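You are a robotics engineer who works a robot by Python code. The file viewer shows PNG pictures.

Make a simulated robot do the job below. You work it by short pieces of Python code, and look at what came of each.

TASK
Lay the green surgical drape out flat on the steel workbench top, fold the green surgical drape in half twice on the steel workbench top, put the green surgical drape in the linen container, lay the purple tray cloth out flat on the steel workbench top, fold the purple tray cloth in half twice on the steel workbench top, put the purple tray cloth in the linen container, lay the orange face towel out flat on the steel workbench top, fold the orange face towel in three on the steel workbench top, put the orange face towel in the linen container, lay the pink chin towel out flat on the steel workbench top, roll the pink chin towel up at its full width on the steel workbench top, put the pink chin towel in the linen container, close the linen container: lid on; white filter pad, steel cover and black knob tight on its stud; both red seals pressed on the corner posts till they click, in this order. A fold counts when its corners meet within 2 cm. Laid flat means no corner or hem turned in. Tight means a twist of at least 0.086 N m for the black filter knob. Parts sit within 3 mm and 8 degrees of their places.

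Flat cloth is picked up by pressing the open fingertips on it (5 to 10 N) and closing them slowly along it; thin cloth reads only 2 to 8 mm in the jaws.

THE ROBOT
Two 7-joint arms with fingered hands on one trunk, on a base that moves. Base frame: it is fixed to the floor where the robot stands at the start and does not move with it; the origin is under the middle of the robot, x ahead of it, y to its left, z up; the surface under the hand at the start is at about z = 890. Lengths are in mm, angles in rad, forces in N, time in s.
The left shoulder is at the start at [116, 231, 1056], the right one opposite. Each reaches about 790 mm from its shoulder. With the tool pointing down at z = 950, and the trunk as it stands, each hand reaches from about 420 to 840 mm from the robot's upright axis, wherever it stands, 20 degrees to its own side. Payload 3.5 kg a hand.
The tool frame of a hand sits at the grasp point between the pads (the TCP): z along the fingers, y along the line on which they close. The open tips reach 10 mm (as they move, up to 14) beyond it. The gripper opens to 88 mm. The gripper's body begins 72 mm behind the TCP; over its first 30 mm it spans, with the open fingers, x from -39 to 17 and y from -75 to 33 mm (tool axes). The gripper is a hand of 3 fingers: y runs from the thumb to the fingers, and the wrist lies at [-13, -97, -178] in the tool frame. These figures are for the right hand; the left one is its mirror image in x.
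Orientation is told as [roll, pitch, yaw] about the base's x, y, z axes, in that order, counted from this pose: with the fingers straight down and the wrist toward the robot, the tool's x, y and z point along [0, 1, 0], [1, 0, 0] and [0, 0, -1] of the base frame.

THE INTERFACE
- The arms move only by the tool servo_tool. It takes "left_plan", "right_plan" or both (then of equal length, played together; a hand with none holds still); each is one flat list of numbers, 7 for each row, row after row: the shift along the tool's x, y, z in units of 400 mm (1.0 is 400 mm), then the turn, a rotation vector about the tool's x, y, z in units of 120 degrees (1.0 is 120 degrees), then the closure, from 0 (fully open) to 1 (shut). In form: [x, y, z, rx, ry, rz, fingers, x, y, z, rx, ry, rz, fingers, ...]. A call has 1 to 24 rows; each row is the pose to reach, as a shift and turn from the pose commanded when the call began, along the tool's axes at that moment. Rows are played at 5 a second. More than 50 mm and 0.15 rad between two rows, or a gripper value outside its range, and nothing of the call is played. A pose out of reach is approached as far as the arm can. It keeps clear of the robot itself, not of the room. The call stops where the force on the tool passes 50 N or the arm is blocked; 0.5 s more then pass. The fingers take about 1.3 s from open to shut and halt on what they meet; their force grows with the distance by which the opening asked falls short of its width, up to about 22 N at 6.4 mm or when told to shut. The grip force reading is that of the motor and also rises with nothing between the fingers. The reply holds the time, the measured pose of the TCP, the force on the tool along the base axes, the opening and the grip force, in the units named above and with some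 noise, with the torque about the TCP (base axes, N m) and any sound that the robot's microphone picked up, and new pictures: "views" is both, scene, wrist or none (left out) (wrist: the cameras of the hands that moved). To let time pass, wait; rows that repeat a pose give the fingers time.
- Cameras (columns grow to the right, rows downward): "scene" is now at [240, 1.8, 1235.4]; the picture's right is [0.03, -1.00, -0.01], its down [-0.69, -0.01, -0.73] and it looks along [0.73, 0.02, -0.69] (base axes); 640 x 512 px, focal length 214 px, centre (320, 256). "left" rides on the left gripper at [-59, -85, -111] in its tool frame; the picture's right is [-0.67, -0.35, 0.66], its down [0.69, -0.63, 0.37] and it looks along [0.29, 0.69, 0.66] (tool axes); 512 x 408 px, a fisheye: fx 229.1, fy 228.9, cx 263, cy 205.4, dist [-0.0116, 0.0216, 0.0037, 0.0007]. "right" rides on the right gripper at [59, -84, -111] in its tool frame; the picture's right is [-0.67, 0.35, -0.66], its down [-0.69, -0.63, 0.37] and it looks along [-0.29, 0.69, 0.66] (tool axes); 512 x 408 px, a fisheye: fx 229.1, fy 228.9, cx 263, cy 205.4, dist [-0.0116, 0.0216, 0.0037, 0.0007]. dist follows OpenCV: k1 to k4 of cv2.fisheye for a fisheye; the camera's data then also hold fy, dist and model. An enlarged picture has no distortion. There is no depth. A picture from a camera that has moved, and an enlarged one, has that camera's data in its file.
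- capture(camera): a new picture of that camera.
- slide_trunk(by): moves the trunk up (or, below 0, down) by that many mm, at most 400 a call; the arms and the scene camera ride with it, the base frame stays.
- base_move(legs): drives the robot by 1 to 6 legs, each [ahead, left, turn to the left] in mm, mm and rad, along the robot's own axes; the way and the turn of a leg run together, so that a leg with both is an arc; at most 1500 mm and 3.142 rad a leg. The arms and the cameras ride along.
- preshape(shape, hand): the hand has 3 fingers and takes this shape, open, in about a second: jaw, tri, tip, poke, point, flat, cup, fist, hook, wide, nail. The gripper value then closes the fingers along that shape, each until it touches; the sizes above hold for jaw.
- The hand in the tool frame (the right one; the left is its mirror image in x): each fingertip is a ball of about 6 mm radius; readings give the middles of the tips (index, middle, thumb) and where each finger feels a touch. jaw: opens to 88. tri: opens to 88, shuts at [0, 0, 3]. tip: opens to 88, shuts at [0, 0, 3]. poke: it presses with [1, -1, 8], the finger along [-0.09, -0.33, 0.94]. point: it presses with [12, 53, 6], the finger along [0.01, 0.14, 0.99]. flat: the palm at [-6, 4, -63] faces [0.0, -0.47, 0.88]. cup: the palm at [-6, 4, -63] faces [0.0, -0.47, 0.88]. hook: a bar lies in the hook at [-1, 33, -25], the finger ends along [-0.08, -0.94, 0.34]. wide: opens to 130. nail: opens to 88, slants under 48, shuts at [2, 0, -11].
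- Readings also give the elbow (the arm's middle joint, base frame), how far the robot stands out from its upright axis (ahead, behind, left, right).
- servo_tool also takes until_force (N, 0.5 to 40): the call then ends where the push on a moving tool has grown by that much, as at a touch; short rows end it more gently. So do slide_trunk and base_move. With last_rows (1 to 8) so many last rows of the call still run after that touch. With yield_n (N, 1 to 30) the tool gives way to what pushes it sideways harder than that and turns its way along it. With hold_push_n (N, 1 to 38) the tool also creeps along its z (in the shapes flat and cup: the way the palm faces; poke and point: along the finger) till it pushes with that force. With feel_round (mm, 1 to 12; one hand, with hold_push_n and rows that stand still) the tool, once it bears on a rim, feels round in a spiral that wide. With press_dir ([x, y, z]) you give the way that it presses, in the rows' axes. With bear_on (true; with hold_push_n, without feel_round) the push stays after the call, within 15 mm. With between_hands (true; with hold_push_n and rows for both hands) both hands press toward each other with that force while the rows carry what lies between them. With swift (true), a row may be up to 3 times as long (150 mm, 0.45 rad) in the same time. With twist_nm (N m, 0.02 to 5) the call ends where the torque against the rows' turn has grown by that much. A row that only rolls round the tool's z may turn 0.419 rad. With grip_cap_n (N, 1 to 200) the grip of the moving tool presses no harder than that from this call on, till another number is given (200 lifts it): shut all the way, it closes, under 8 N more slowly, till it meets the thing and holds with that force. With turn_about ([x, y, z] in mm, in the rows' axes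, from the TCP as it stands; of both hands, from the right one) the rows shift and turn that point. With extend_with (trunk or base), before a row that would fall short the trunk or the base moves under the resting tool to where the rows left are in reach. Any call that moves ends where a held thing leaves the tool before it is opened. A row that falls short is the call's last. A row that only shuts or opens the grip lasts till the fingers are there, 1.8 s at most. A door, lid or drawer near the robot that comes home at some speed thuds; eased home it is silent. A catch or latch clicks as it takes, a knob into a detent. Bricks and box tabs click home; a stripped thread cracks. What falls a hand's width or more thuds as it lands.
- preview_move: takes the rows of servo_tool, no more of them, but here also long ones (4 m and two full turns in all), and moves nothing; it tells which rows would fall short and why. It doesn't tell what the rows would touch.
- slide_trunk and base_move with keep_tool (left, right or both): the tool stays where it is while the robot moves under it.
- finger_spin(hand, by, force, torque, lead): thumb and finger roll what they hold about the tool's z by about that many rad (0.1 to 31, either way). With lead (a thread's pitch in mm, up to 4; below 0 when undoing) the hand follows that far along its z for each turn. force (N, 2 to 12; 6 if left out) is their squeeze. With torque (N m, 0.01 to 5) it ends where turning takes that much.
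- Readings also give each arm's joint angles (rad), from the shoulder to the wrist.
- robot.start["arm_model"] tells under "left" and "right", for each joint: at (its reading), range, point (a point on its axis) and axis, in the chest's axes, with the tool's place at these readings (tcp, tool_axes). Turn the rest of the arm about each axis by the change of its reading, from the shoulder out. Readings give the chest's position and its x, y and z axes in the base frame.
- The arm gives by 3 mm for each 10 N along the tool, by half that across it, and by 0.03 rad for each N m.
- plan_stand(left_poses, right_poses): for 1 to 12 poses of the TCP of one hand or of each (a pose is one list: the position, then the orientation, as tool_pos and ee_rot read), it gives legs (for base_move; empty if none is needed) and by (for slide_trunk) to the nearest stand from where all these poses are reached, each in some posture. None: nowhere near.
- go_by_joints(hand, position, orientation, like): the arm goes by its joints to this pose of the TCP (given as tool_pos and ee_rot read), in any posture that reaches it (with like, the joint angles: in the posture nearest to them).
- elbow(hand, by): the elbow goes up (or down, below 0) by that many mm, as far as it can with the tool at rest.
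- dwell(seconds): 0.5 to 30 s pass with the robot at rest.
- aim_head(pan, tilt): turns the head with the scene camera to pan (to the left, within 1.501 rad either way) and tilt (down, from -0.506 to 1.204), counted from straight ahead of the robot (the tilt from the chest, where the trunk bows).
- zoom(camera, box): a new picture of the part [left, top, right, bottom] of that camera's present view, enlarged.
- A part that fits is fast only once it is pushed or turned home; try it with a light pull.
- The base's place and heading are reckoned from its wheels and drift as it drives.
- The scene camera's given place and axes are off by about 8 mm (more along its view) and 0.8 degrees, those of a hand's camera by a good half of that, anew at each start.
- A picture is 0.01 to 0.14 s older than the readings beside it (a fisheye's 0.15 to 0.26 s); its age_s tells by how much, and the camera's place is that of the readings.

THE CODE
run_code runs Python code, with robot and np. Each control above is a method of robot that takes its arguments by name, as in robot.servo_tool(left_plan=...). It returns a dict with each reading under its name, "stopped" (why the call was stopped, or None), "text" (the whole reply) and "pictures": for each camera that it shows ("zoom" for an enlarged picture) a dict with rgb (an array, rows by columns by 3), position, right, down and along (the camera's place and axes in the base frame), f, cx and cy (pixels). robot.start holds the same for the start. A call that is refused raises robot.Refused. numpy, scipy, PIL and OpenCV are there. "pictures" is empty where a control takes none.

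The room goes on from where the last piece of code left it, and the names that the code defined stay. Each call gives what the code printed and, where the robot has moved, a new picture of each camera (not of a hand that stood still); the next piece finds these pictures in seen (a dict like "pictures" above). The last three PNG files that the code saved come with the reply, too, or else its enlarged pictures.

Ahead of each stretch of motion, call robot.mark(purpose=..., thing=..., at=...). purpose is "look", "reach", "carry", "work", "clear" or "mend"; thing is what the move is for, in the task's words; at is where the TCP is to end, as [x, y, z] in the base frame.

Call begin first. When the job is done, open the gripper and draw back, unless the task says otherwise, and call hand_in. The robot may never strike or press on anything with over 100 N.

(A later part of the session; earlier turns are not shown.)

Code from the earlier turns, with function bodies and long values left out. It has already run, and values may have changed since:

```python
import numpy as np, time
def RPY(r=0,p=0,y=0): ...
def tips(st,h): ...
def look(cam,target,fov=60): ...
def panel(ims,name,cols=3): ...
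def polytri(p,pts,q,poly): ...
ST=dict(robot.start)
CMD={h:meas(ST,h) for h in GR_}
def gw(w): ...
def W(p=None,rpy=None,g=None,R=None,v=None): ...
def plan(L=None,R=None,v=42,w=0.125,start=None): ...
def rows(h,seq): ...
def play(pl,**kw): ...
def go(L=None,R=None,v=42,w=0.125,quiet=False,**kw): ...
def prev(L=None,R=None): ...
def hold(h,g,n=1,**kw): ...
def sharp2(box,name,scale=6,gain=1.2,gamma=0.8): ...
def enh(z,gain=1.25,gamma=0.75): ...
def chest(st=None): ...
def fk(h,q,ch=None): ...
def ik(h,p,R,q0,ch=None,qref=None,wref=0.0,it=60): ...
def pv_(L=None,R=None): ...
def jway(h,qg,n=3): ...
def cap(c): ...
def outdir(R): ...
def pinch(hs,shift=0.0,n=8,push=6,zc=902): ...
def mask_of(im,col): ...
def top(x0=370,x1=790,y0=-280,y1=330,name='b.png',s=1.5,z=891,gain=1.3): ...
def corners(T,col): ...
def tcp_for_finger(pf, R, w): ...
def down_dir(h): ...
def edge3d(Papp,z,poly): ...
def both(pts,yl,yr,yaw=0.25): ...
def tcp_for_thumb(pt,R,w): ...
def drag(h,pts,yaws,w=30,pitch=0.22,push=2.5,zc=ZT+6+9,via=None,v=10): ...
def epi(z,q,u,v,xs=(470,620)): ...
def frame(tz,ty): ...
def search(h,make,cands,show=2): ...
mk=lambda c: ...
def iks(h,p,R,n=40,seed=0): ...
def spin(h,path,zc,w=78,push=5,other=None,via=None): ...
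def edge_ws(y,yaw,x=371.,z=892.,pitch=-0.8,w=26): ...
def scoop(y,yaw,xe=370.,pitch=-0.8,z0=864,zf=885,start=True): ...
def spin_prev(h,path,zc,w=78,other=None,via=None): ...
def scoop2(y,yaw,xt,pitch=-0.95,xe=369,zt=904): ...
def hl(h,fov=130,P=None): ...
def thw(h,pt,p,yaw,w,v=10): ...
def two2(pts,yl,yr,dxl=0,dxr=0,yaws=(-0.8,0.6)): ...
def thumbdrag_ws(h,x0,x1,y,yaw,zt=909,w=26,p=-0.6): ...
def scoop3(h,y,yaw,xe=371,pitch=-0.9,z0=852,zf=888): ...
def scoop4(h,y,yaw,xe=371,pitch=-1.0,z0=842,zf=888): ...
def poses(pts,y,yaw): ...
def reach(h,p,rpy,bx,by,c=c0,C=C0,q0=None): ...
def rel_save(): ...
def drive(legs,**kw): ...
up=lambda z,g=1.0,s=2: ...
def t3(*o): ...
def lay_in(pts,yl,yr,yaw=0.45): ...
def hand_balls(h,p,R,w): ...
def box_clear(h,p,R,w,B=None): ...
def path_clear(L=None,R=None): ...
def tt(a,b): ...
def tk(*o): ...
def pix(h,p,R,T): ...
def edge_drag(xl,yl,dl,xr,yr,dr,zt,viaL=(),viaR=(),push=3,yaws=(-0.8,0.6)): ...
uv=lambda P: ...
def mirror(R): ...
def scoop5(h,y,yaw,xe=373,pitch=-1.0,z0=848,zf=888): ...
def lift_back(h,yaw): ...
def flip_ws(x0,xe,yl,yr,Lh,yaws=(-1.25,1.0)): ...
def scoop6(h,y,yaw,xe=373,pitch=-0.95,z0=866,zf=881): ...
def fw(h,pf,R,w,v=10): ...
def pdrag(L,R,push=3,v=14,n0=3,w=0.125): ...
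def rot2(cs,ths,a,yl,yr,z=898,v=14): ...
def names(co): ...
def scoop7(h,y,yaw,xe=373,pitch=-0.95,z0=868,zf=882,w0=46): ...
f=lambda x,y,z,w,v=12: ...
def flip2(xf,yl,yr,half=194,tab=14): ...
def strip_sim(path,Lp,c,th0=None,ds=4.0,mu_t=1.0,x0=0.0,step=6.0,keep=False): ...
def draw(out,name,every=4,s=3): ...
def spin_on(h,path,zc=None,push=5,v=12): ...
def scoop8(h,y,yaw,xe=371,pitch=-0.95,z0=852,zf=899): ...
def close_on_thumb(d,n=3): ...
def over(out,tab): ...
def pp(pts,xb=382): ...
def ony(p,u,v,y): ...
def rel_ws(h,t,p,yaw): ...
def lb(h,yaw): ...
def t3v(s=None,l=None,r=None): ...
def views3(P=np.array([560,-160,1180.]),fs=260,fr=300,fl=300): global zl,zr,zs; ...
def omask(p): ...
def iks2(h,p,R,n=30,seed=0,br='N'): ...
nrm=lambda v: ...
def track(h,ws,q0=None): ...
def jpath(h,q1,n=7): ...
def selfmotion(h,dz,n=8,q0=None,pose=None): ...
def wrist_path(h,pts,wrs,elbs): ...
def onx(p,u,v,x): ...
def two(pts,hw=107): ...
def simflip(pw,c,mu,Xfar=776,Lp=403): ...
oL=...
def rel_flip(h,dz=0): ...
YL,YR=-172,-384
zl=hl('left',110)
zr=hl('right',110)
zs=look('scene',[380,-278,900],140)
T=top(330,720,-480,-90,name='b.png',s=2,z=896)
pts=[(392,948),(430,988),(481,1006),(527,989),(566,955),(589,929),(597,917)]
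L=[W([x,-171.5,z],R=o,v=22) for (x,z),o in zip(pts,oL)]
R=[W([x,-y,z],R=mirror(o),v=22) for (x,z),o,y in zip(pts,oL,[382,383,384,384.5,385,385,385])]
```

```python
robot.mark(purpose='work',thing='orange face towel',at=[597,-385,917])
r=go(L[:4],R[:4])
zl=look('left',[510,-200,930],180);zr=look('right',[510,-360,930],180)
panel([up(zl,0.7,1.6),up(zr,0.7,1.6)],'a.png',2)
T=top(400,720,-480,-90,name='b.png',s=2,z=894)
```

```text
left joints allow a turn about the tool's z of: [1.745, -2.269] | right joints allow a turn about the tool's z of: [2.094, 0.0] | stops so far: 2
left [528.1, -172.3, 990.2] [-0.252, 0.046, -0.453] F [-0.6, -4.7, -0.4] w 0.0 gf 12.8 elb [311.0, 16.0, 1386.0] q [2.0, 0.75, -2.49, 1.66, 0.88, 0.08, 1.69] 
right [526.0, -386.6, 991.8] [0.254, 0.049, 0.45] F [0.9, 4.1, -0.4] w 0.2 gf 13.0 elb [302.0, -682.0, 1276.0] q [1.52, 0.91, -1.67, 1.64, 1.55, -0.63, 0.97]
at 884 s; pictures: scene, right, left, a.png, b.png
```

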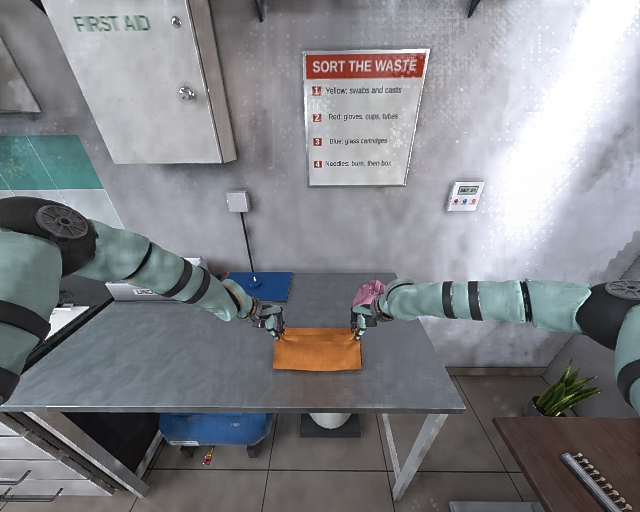

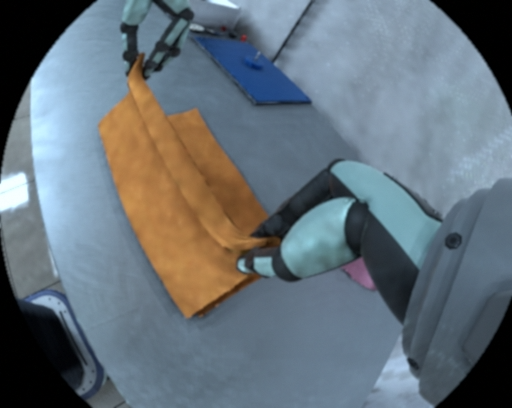

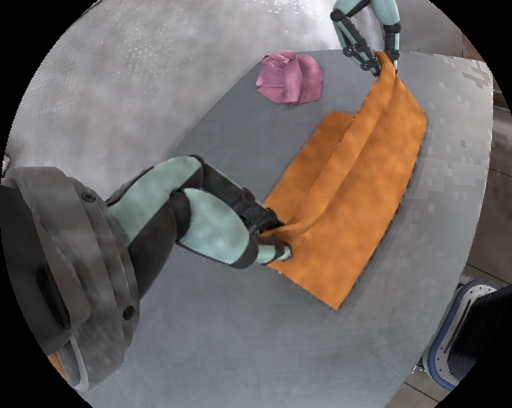

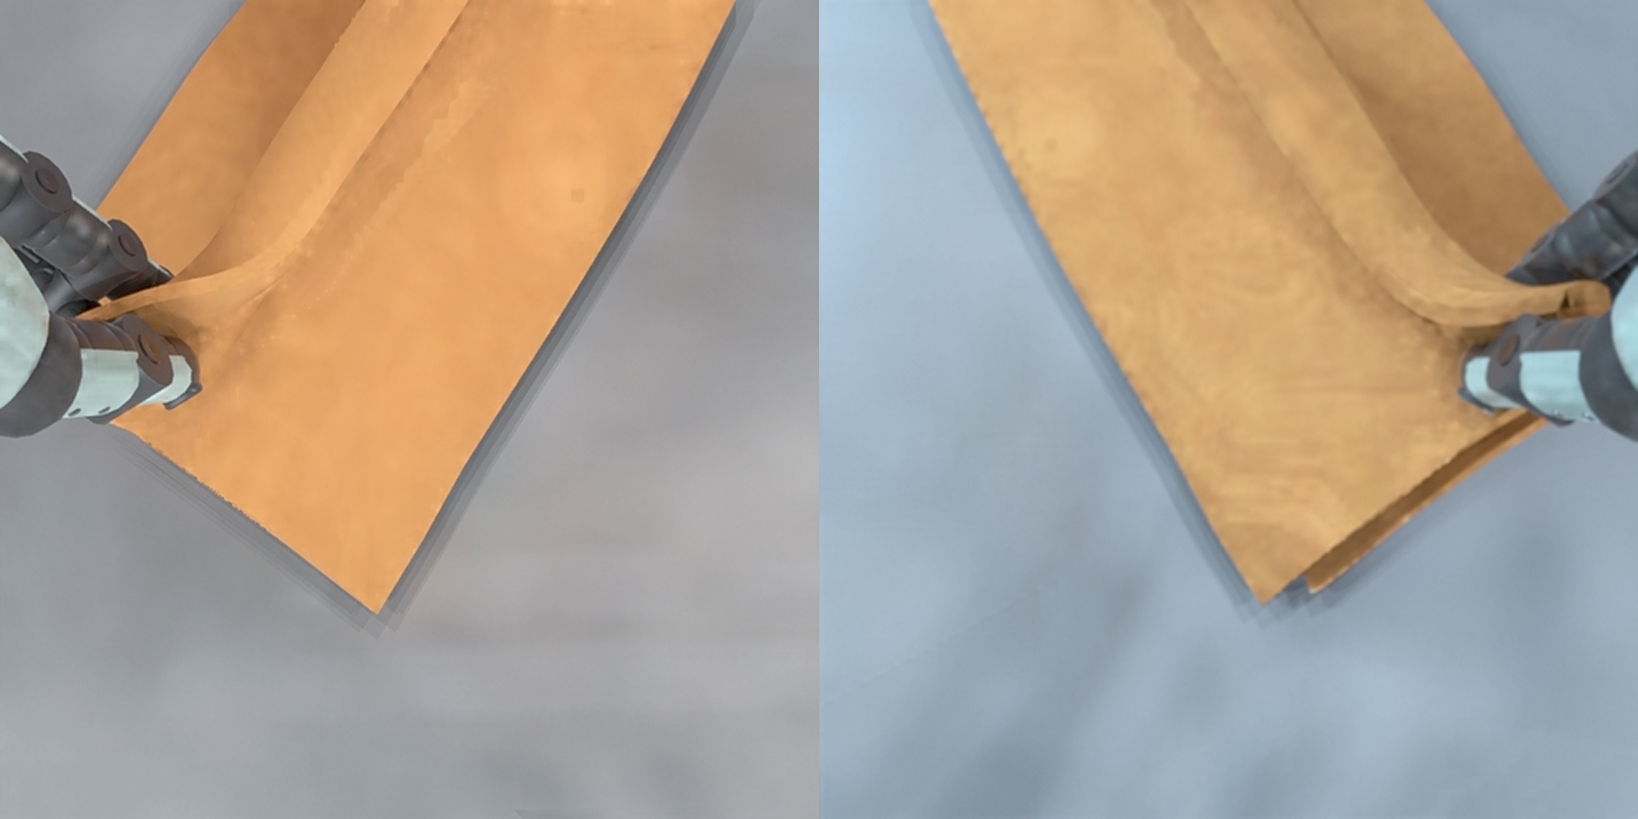

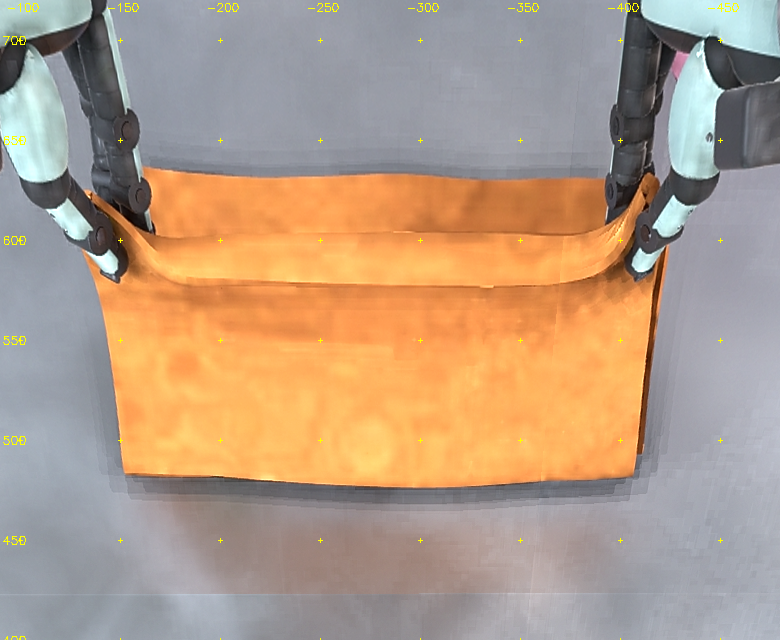

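```python
L2=[W([x,-173,z],R=o,v=20) for (x,z),o in list(zip(pts,oL))[4:]];R2=[W([x,-384,z],R=mirror(o),v=20) for (x,z),o in list(zip(pts,oL))[4:]]
print(pv_(L2,R2))
r=go(L2,R2)
zl=look('left',[560,-200,900],200);zr=look('right',[560,-360,900],200)
panel([up(zl,0.7,1.6),up(zr,0.7,1.6)],'a.png',2)
T=top(400,720,-480,-90,name='b.png',s=2,z=894)
```

```text
(True, 11, 'every row is in reach')
left joints allow a turn about the tool's z of: [1.745, 0.0] | right joints allow a turn about the tool's z of: [1.047, -1.745] | stops so far: 2
left [596.5, -173.5, 916.8] [-0.563, 0.333, 0.56] F [-0.2, -0.6, 1.2] w 0.0 gf 13.4 elb [338.0, -20.0, 1313.0] q [1.78, 0.55, -2.46, 1.35, 1.08, -0.18, 2.75] 
right [597.3, -384.6, 919.0] [0.565, 0.333, -0.557] F [0.1, 1.2, 0.5] w 0.2 gf 13.0 elb [323.0, -630.0, 1225.0] q [1.4, 0.68, -1.71, 1.31, 1.27, -0.73, 2.3]
at 887 s; pictures: scene, right, left, a.png, b.png
```

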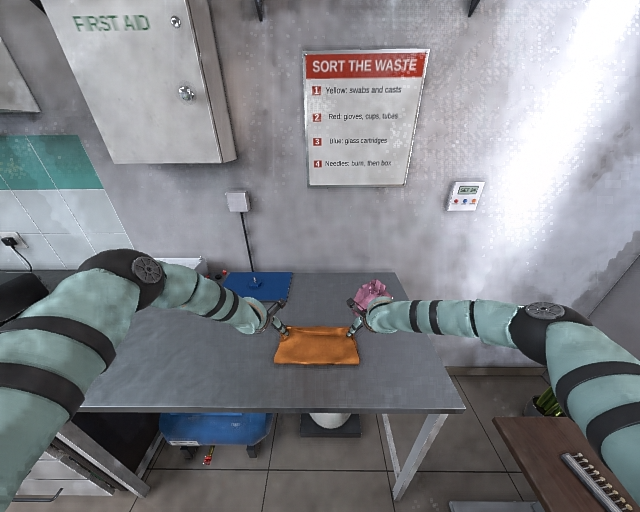

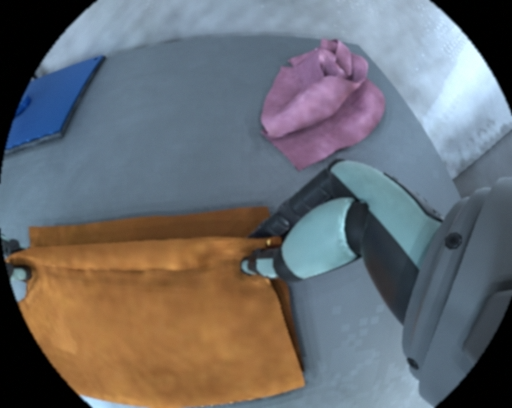

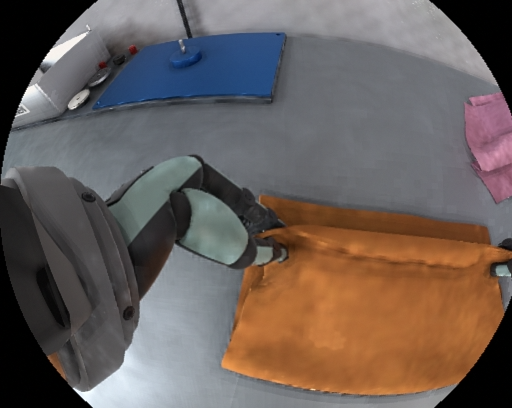

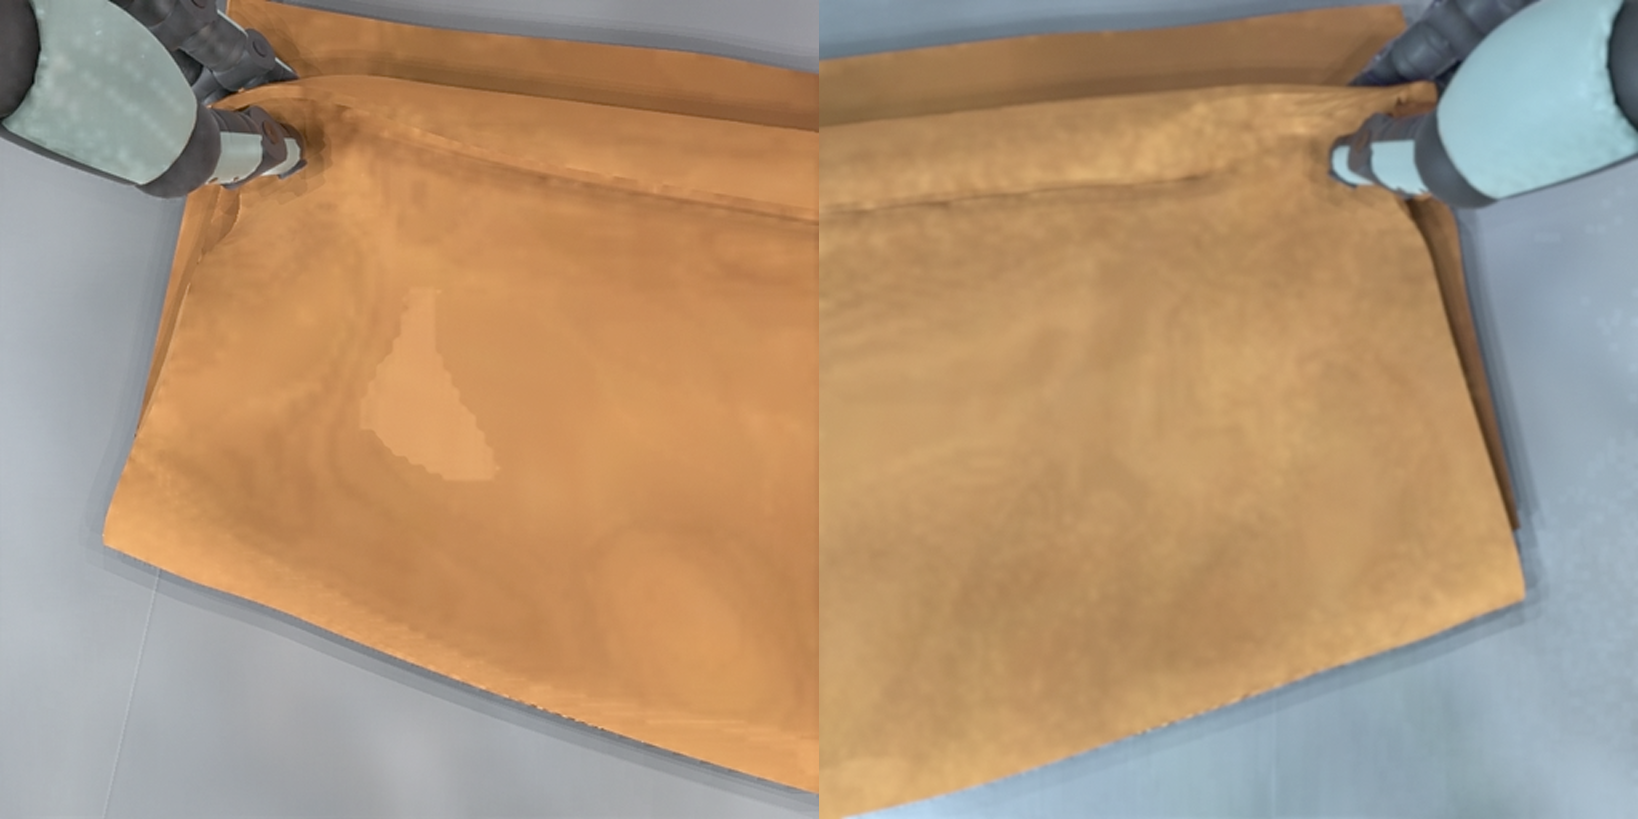

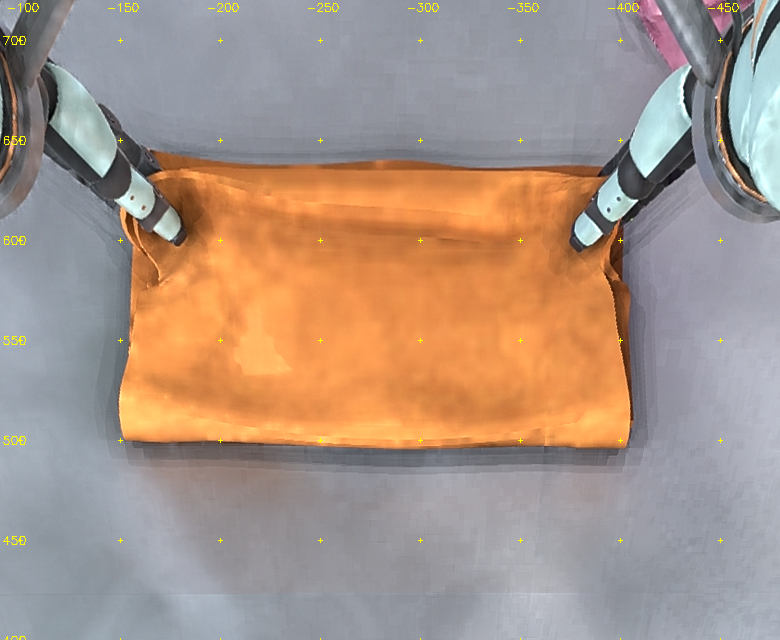

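```python
def rel_flip2(h):
    s=1 if h=='left' else -1;p,Rm=CMD[h]
    return [W(p+[4,0,-2],g=gw(4),v=6),W(p+[12,1*s,-1],g=gw(22),v=7),W(p+[19,13*s,3],g=gw(26),v=9),W(p+[20,31*s,14],g=gw(28),v=16),
            W(p+[6,44*s,48],R=(RPY(-0.35,0.1,0.2) if s>0 else mirror(RPY(-0.35,0.1,0.2))),g=gw(28),v=24)]
L=rel_flip2('left');R=rel_flip2('right');print(pv_(L,R))
robot.mark(purpose='clear',thing='orange face towel',at=[float(v) for v in R[-1]['p']])
r=go(L,R)
T=top(440,700,-450,-110,name='b.png',s=3,z=898)
zl=look('left',[570,-180,900],160);zr=look('right',[570,-380,900],160)
panel([up(zl,0.8,1.6),up(zr,0.8,1.6)],'a.png',2)
```

```text
(True, 11, 'every row is in reach')
left joints allow a turn about the tool's z of: [0.175, -1.571] | right joints allow a turn about the tool's z of: [1.396, -0.349] | stops so far: 2
left [603.5, -126.9, 964.3] [-0.347, 0.098, 0.198] F [-0.3, 0.3, 0.0] w 27.3 gf 0.1 elb [317.0, 54.0, 1316.0] q [1.69, 0.83, -2.11, 1.43, 1.35, -0.44, 1.78] 
right [604.0, -428.4, 964.9] [0.355, 0.101, -0.201] F [-0.7, 0.9, -0.2] w 24.5 gf 0.1 elb [315.0, -655.0, 1270.0] q [1.51, 0.8, -1.76, 1.39, 1.33, -0.7, 1.76]
at 890 s; pictures: scene, right, left, b.png, a.png
```

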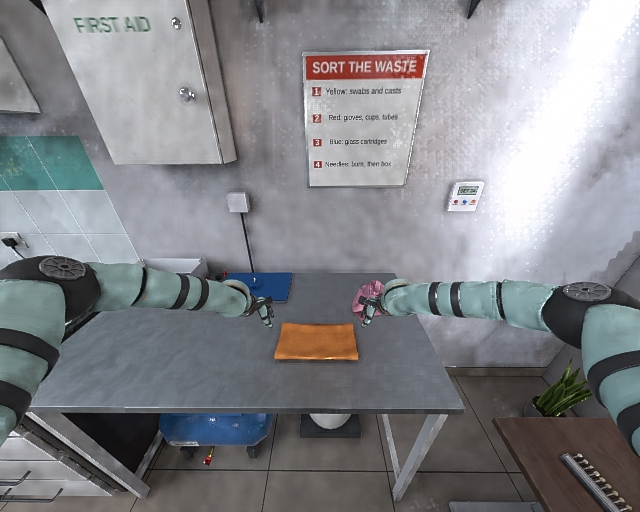

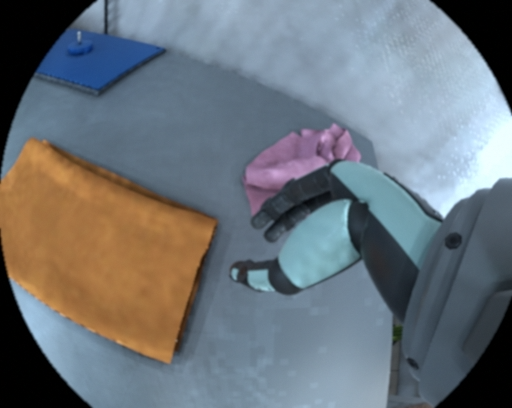

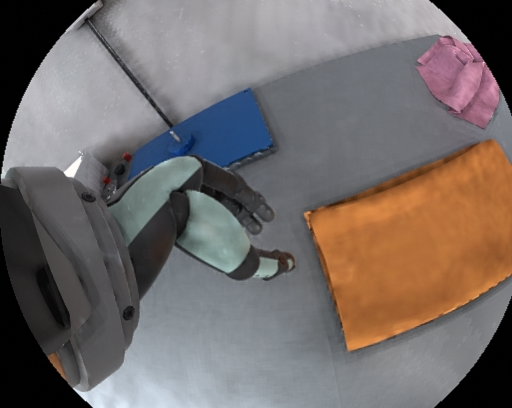

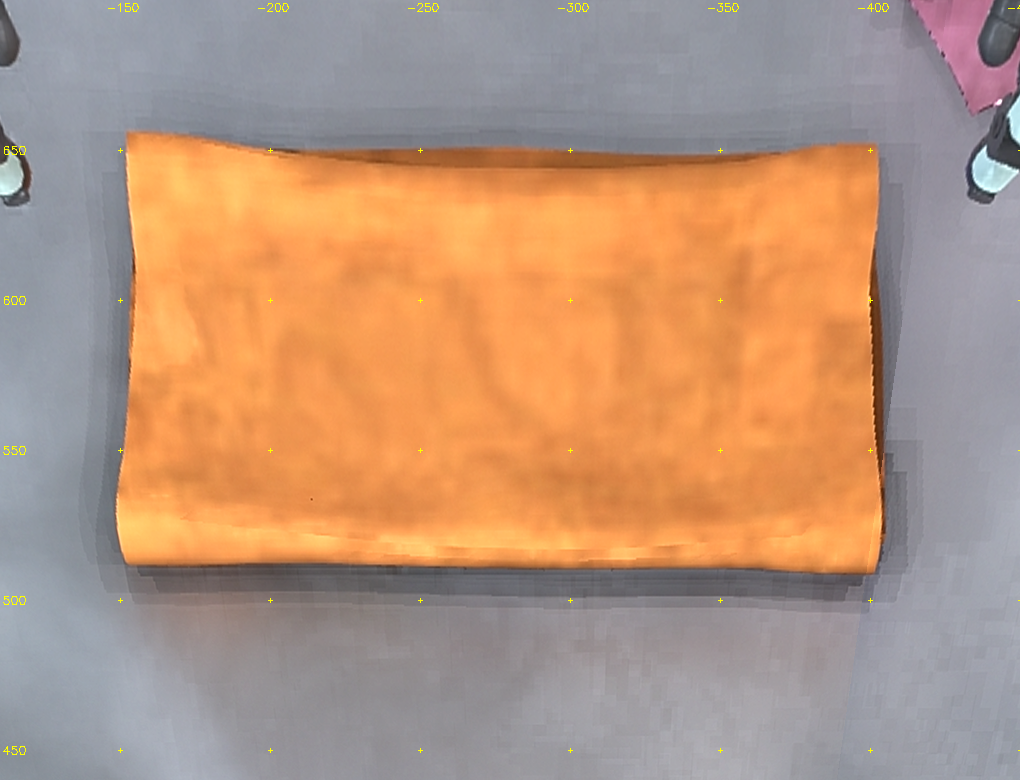

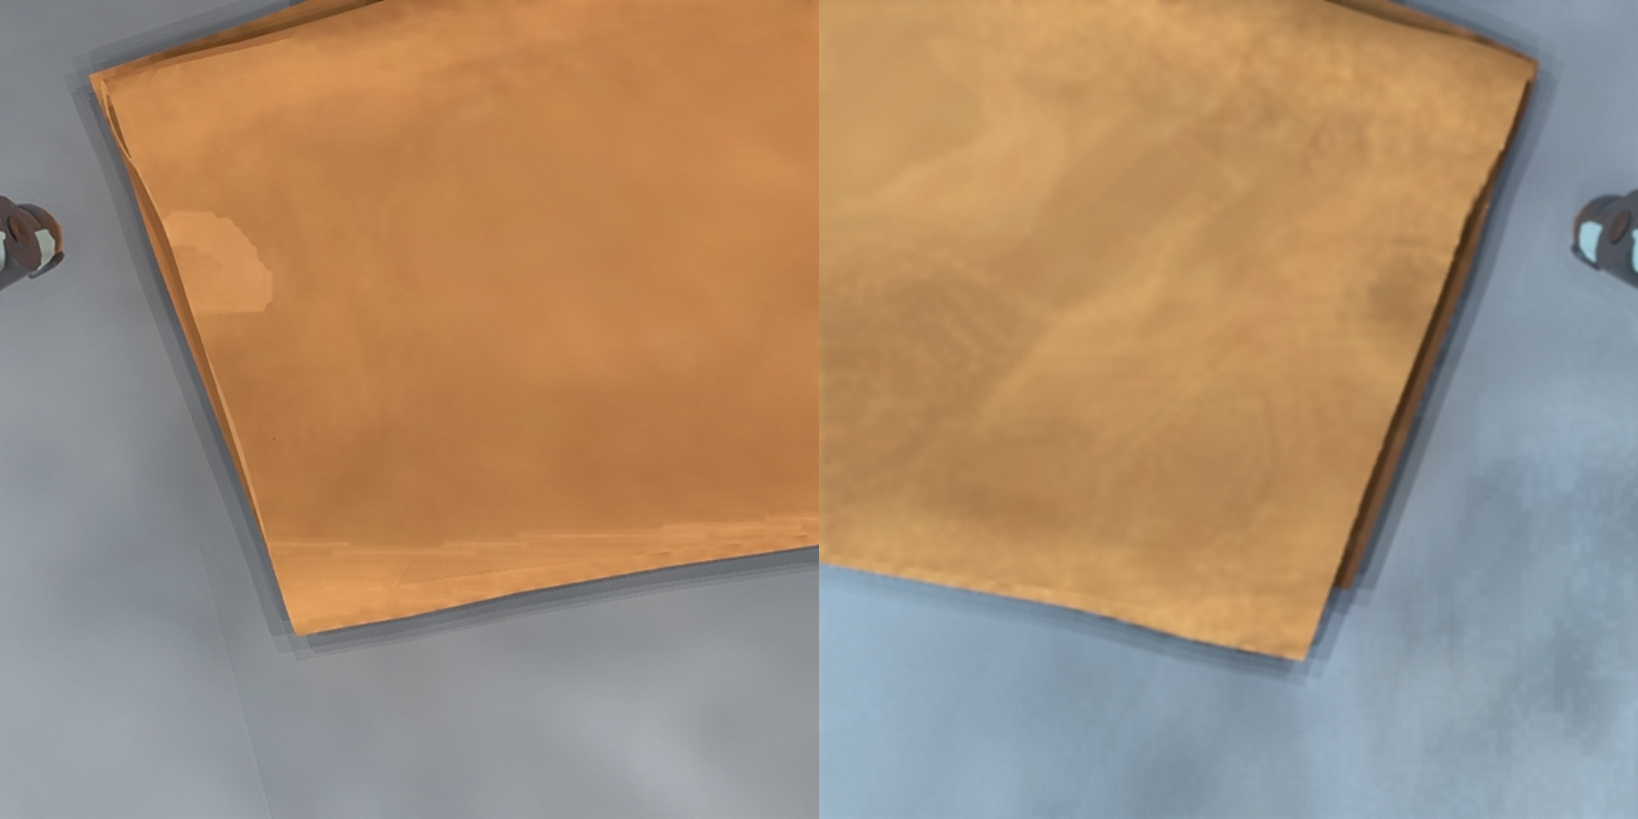

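```python
robot.mark(purpose='reach',thing='orange face towel',at=[436,-360,921])
vl=[W([590,-152,968],[0,-0.3,-0.35],g=gw(26))];vr=[W([590,-402,968],[0,-0.3,0.35],g=gw(26))]
ok=edge_drag(582,-185,158,580,-370,156,906.5,viaL=vl,viaR=vr,yaws=(-0.6,0.6))
print(tips(ST,'left')[2],tips(ST,'right')[2])
T=top(330,560,-450,-110,name='b.png',s=3,z=898);corners(T,'orange')
```

```text
left joints allow a turn about the tool's z of: [4.712, -2.094] | right joints allow a turn about the tool's z of: [1.745, -4.363] | stops so far: 2
left [436.4, -192.2, 919.6] [-0.001, -0.598, -0.603] F [0.2, 0.4, 3.1] w 27.6 gf 0.1 elb [197.0, 164.0, 1125.0] q [0.71, 1.03, -1.35, 2.06, -0.4, -0.74, 1.9] 
right [435.7, -362.8, 920.0] [0.004, -0.601, 0.595] F [0.8, -0.7, 3.4] w 27.4 gf 0.1 elb [198.0, -736.0, 1098.0] q [0.69, 0.88, -1.28, 2.03, -0.28, -0.79, 1.74] 
[ 423.8 -183.5  906.5] [ 422.5 -371.5  907.9]
{'NL': [355.0, -156.0], 'NR': [353.0, -402.0], 'FL': [494.0, -196.0], 'FR': [494.0, -357.0]} area 29599
at 898 s; pictures: scene, right, left, b.png
```

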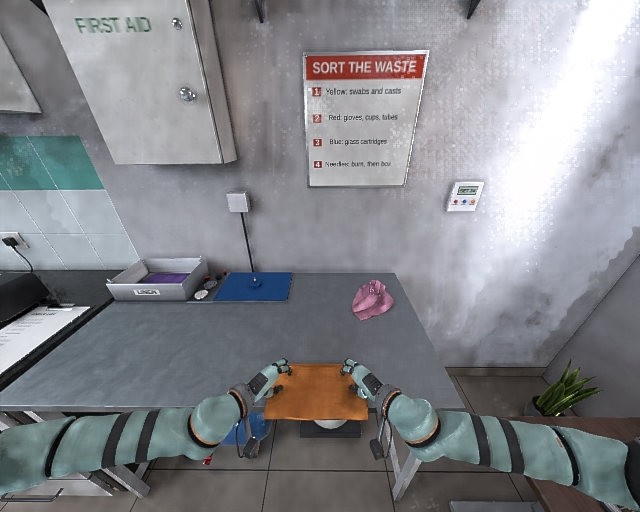

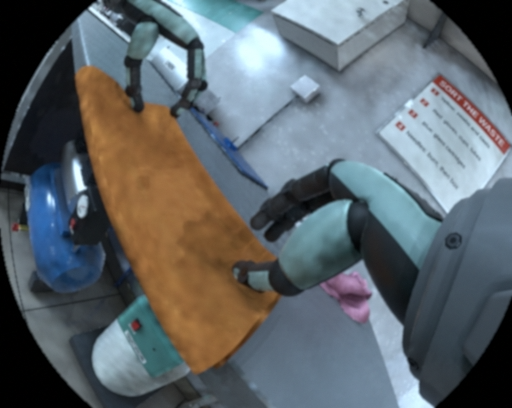

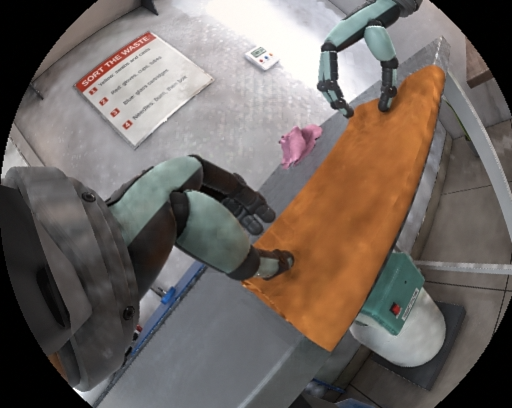

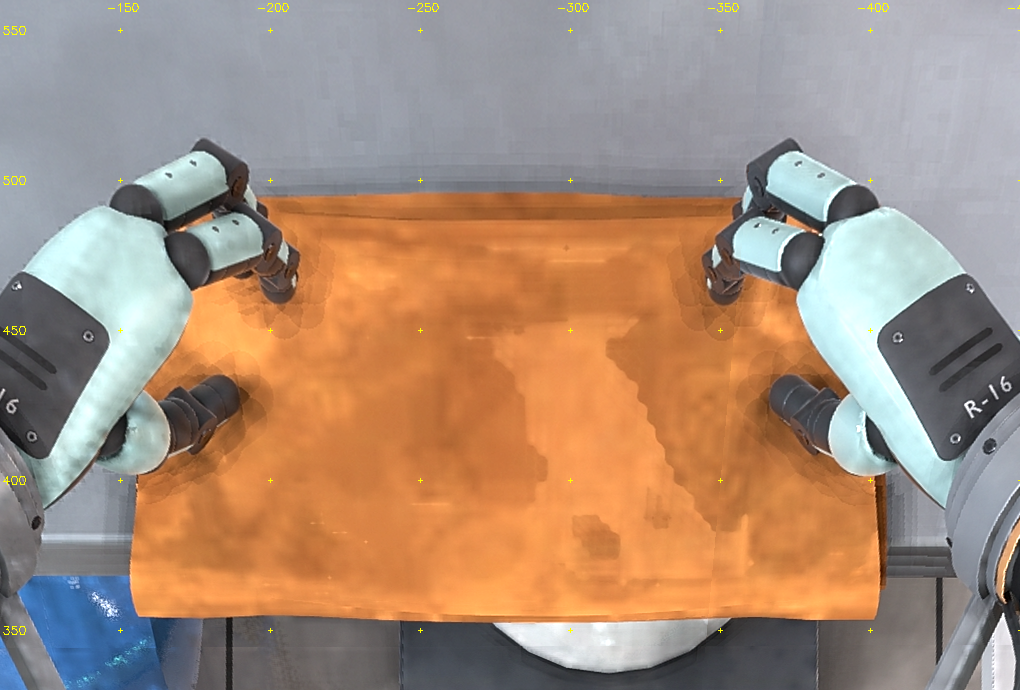

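```python
def scoop_thick(h,y,a,xe=373,zb=858):
    s=1 if h=='left' else -1;t=tips(ST,h)[2]
    return [thw(h,t+[-5,s,24],-0.65,a,30,16),thw(h,[354,y+2*s,934],-0.8,a,46,28),thw(h,[331,y+7*s,898],-0.85,a,58,30),thw(h,[336,y+6*s,zb+2],-0.95,a,72,20),
            thw(h,[xe,y,zb],-0.95,a,72,12),thw(h,[xe,y,877],-0.95,a,50,12),thw(h,[xe+1,y,893],-0.95,a,38,12)]
YL,YR=-183,-373
L=scoop_thick('left',YL,-0.5);R=scoop_thick('right',YR,0.5);print(pv_(L,R))
robot.mark(purpose='reach',thing='orange face towel',at=[float(v) for v in R[-1]['p']])
r=go(L,R)
print(tips(ST,'left'),tips(ST,'right'))
zl=hl('left',110);zr=hl('right',110);zs=look('scene',[400,-278,900],140)
panel([up(zl,0.8,1.2),up(zr,0.8,1.2),up(zs,0.9,1.2)],'a.png',2)
```

```text
(True, 14, 'every row is in reach')
left joints allow a turn about the tool's z of: [5.411, -2.094] | right joints allow a turn about the tool's z of: [1.745, -3.316] | stops so far: 2
left [385.0, -189.3, 915.1] [0.001, -0.953, -0.494] F [0.2, -0.4, 0.5] w 38.8 gf 0.0 elb [122.0, 159.0, 1063.0] q [0.37, 0.93, -1.29, 2.02, -1.1, -1.01, 2.34] 
right [386.1, -365.8, 915.7] [-0.006, -0.948, 0.507] F [-0.6, -0.2, 0.0] w 38.3 gf 0.0 elb [120.0, -728.0, 1039.0] q [0.36, 0.8, -1.25, 1.99, -1.06, -0.95, 2.19] 
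[[ 397.1 -202.4  933.8]
 [ 404.1 -189.   933.8]
 [ 374.  -183.9  893.9]] [[ 398.2 -353.6  934.6]
 [ 405.4 -365.3  933.5]
 [ 374.7 -371.6  894.2]]
at 901 s; pictures: scene, right, left, a.png
```

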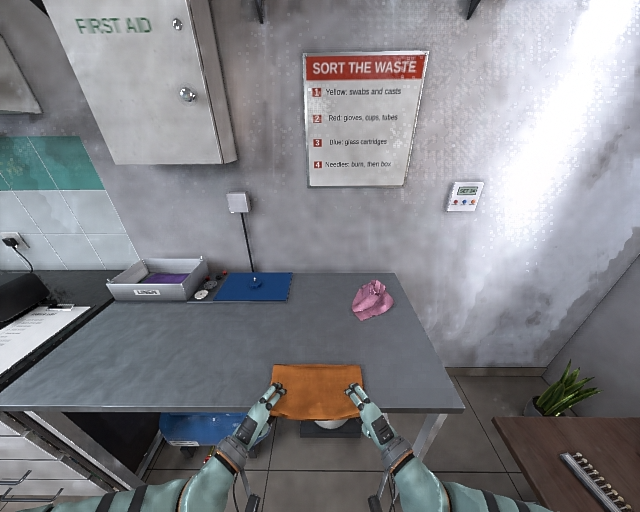

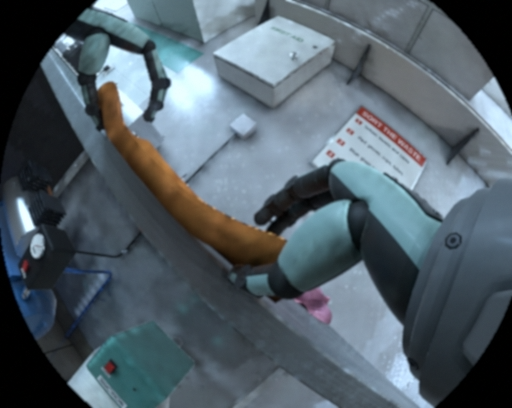

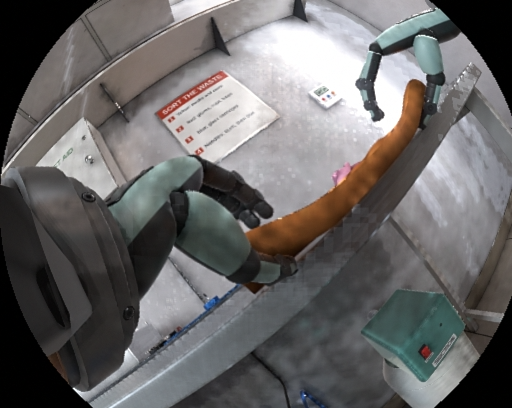

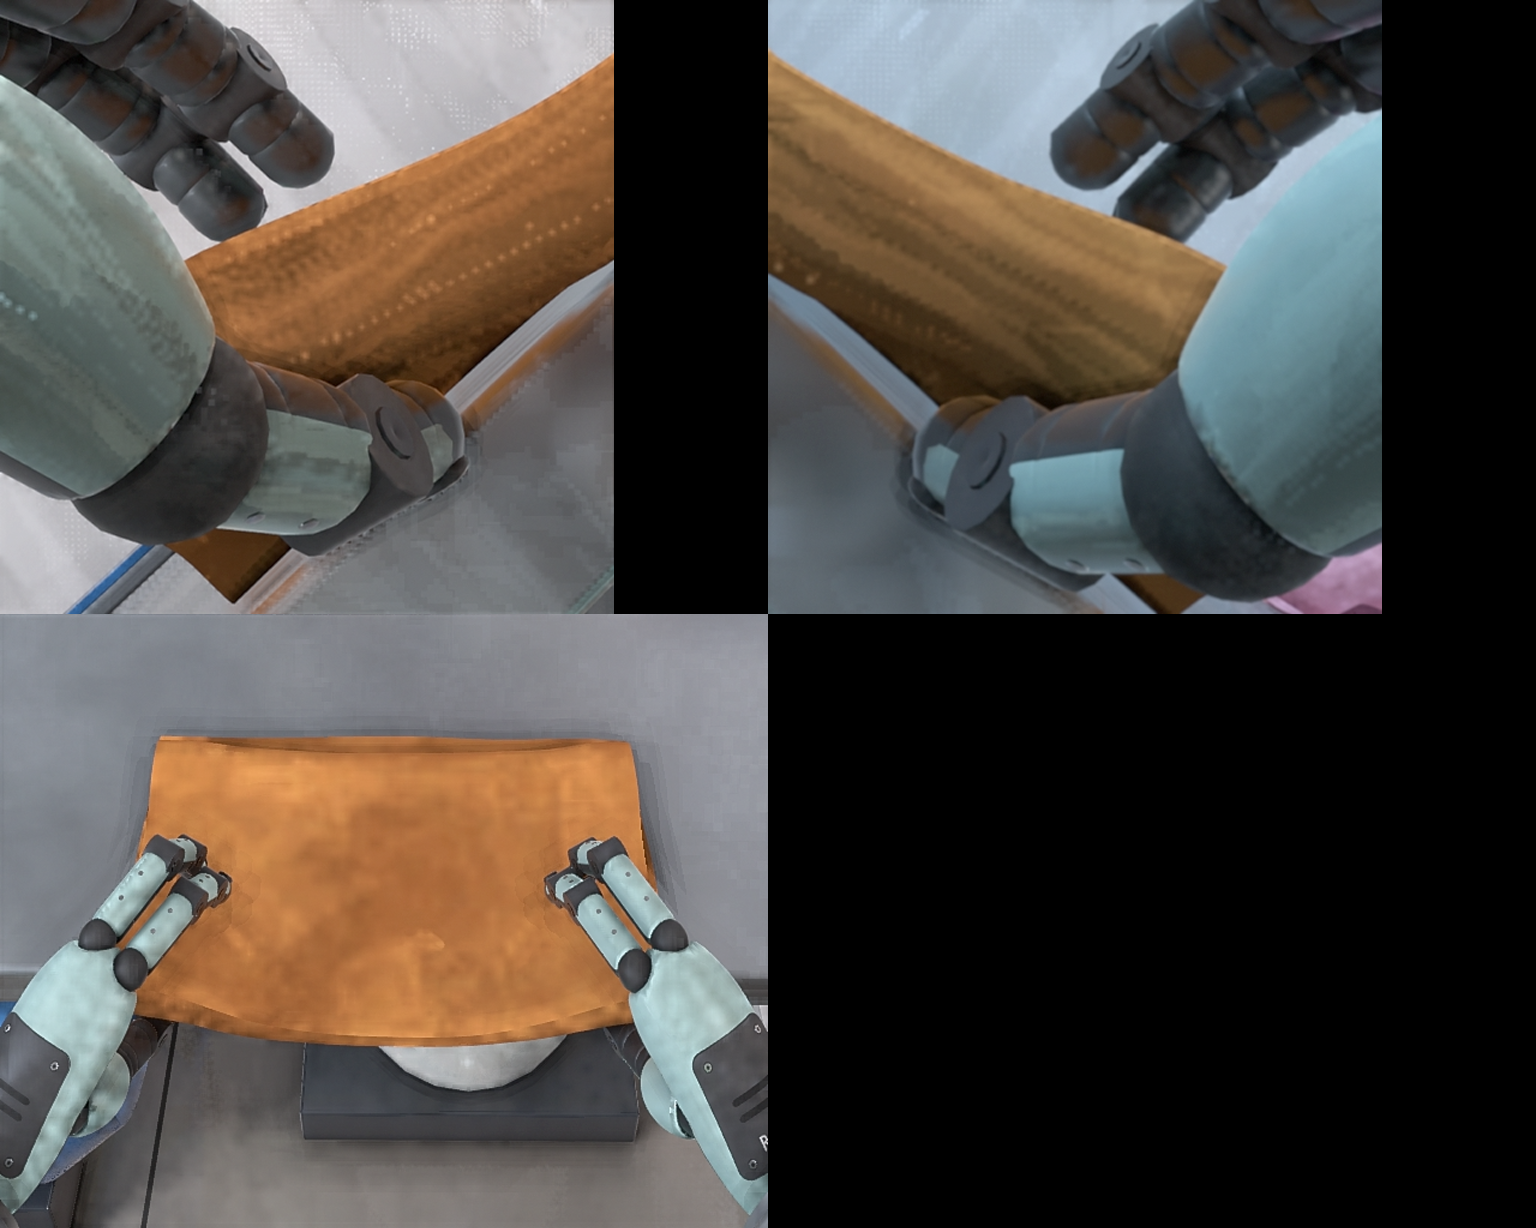

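```python
r=close_on_thumb({'left':([376,YL,897],-0.95,-0.5),'right':([376,YR,897],-0.95,0.5)},n=4)
zl=hl('left',110);zr=hl('right',110);zs=look('scene',[400,-278,900],140)
panel([up(zl,0.8,1.2),up(zr,0.8,1.2),up(zs,0.9,1.2)],'a.png',2)
print(tips(ST,'left'),tips(ST,'right'))
```

```text
left joints allow a turn about the tool's z of: [4.363, -2.094] | right joints allow a turn about the tool's z of: [1.745, -3.491] | stops so far: 2
left [378.4, -184.8, 904.5] [0.002, -0.957, -0.493] F [0.6, -1.0, 3.3] w 0.0 gf 12.5 elb [122.0, 160.0, 1062.0] q [0.36, 0.93, -1.32, 2.0, -1.14, -1.03, 2.4] 
right [378.9, -371.3, 905.2] [-0.007, -0.949, 0.507] F [0.8, 1.8, 3.7] w 0.2 gf 13.2 elb [113.0, -732.0, 1036.0] q [0.34, 0.8, -1.26, 1.97, -1.11, -0.96, 2.24] 
[[ 382.8 -193.1  906.3]
 [ 390.6 -179.2  906.4]
 [ 373.6 -182.8  892.3]] [[ 381.1 -363.6  907.2]
 [ 391.1 -376.   907.8]
 [ 374.7 -373.6  891.3]]
at 904 s; pictures: scene, right, left, a.png
```

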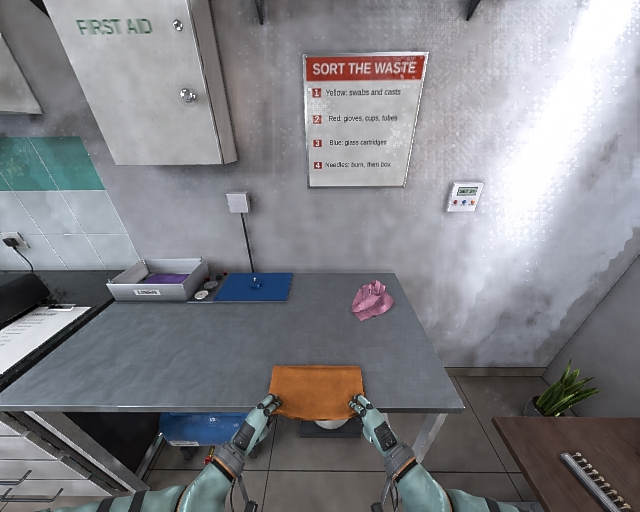

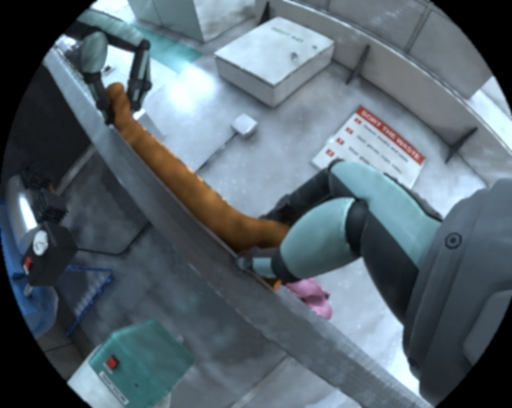

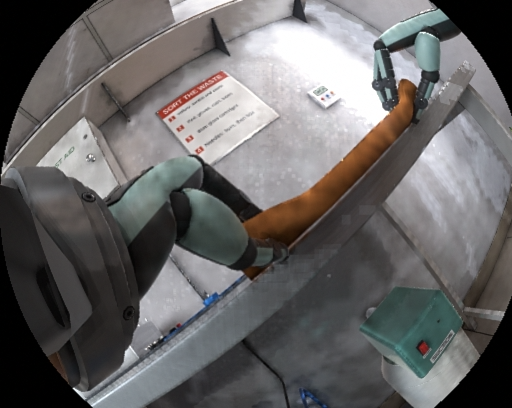

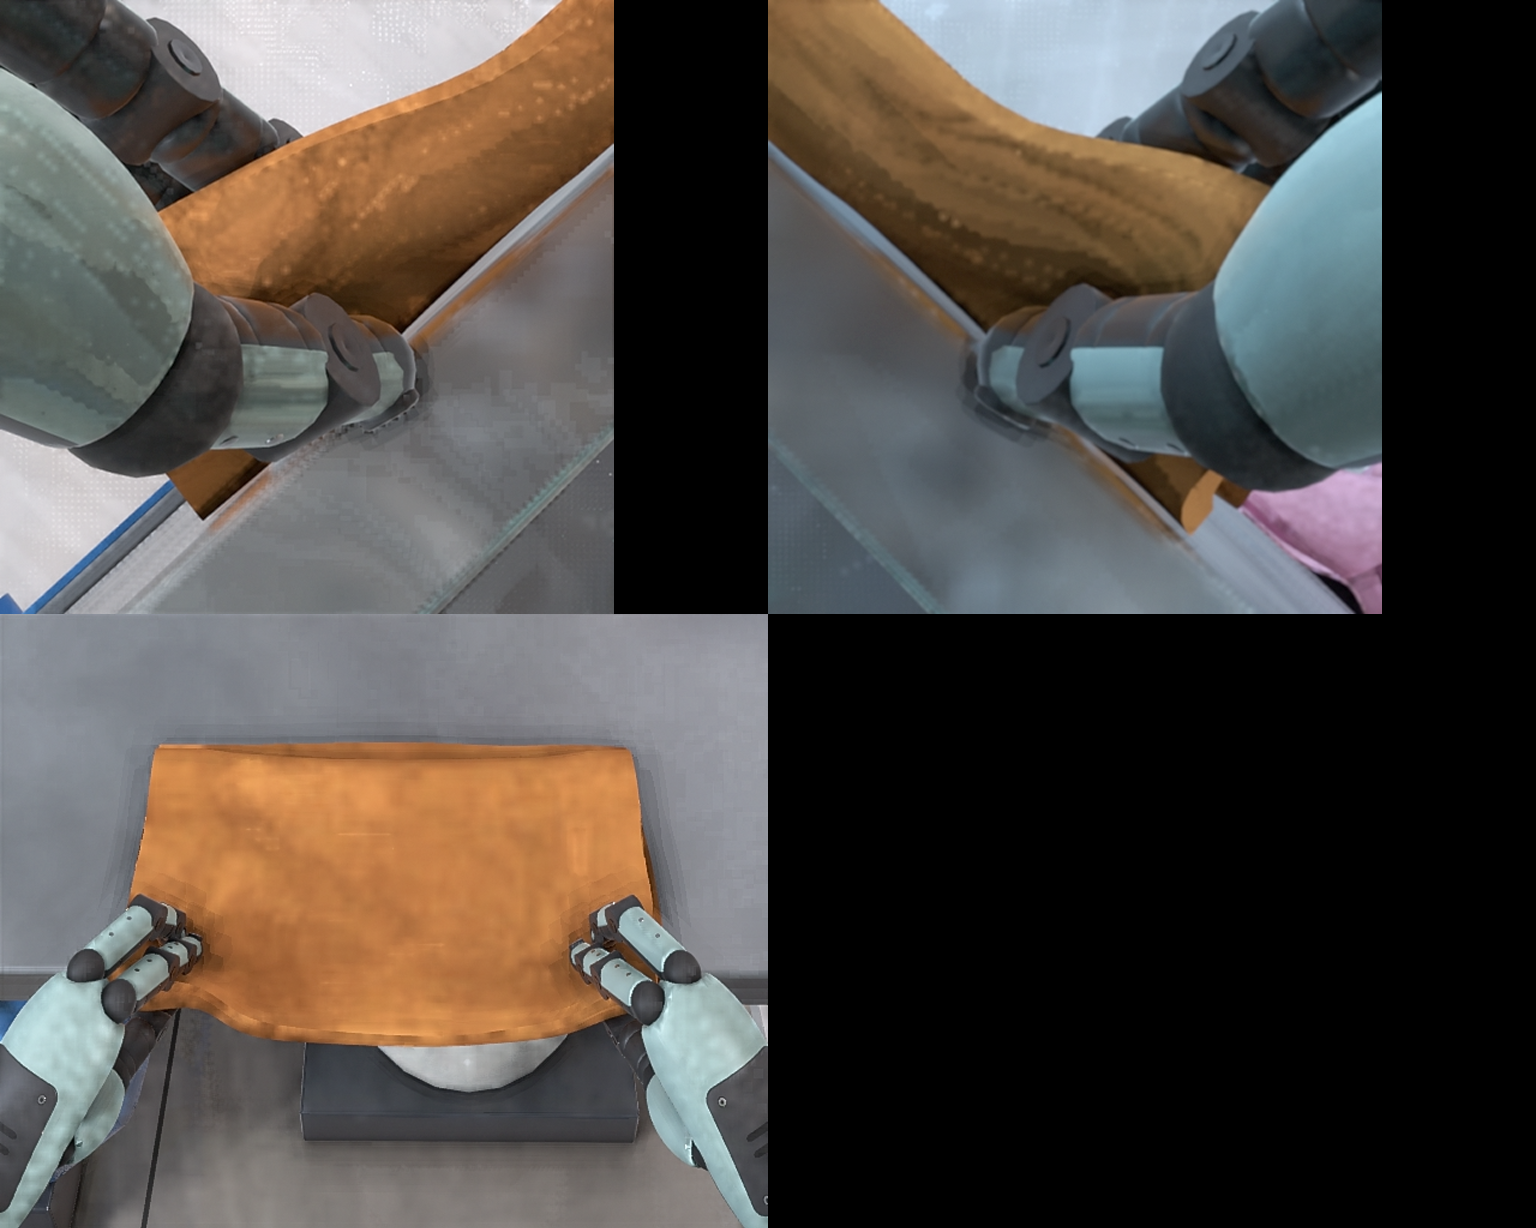

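```python
L,R=two([(392,-278,945,-0.9,0.5),(440,-279,1015,-0.8,0.5),(540,-281,1100,-0.68,0.48),(655,-283,1142,-0.6,0.47)],hw=93)
for X in(L,R):
    X[0]['v']=18;X[1]['v']=26
print(pv_(L,R))
robot.mark(purpose='carry',thing='orange face towel',at=[835,318,950])
r=go(L,R)
views3(np.array([670,-283,1090.]),fs=200,fr=260,fl=260)
```

```text
(True, 13, 'every row is in reach')
left joints allow a turn about the tool's z of: [1.745, -1.745] | right joints allow a turn about the tool's z of: [2.269, -1.571] | stops so far: 2
left [653.4, -190.1, 1144.6] [-0.005, -0.603, -0.47] F [0.4, -1.5, -0.2] w 0.0 gf 12.8 elb [293.0, 102.0, 1292.0] q [1.49, 0.99, -1.45, 1.58, 0.57, -0.48, 1.45] 
right [655.7, -374.5, 1143.3] [0.0, -0.6, 0.472] F [0.8, 2.7, -0.1] w 0.2 gf 13.1 elb [306.0, -676.0, 1269.0] q [1.43, 0.88, -1.33, 1.53, 0.65, -0.57, 1.33]
at 908 s; pictures: scene, right, left, a.png, b.png
```

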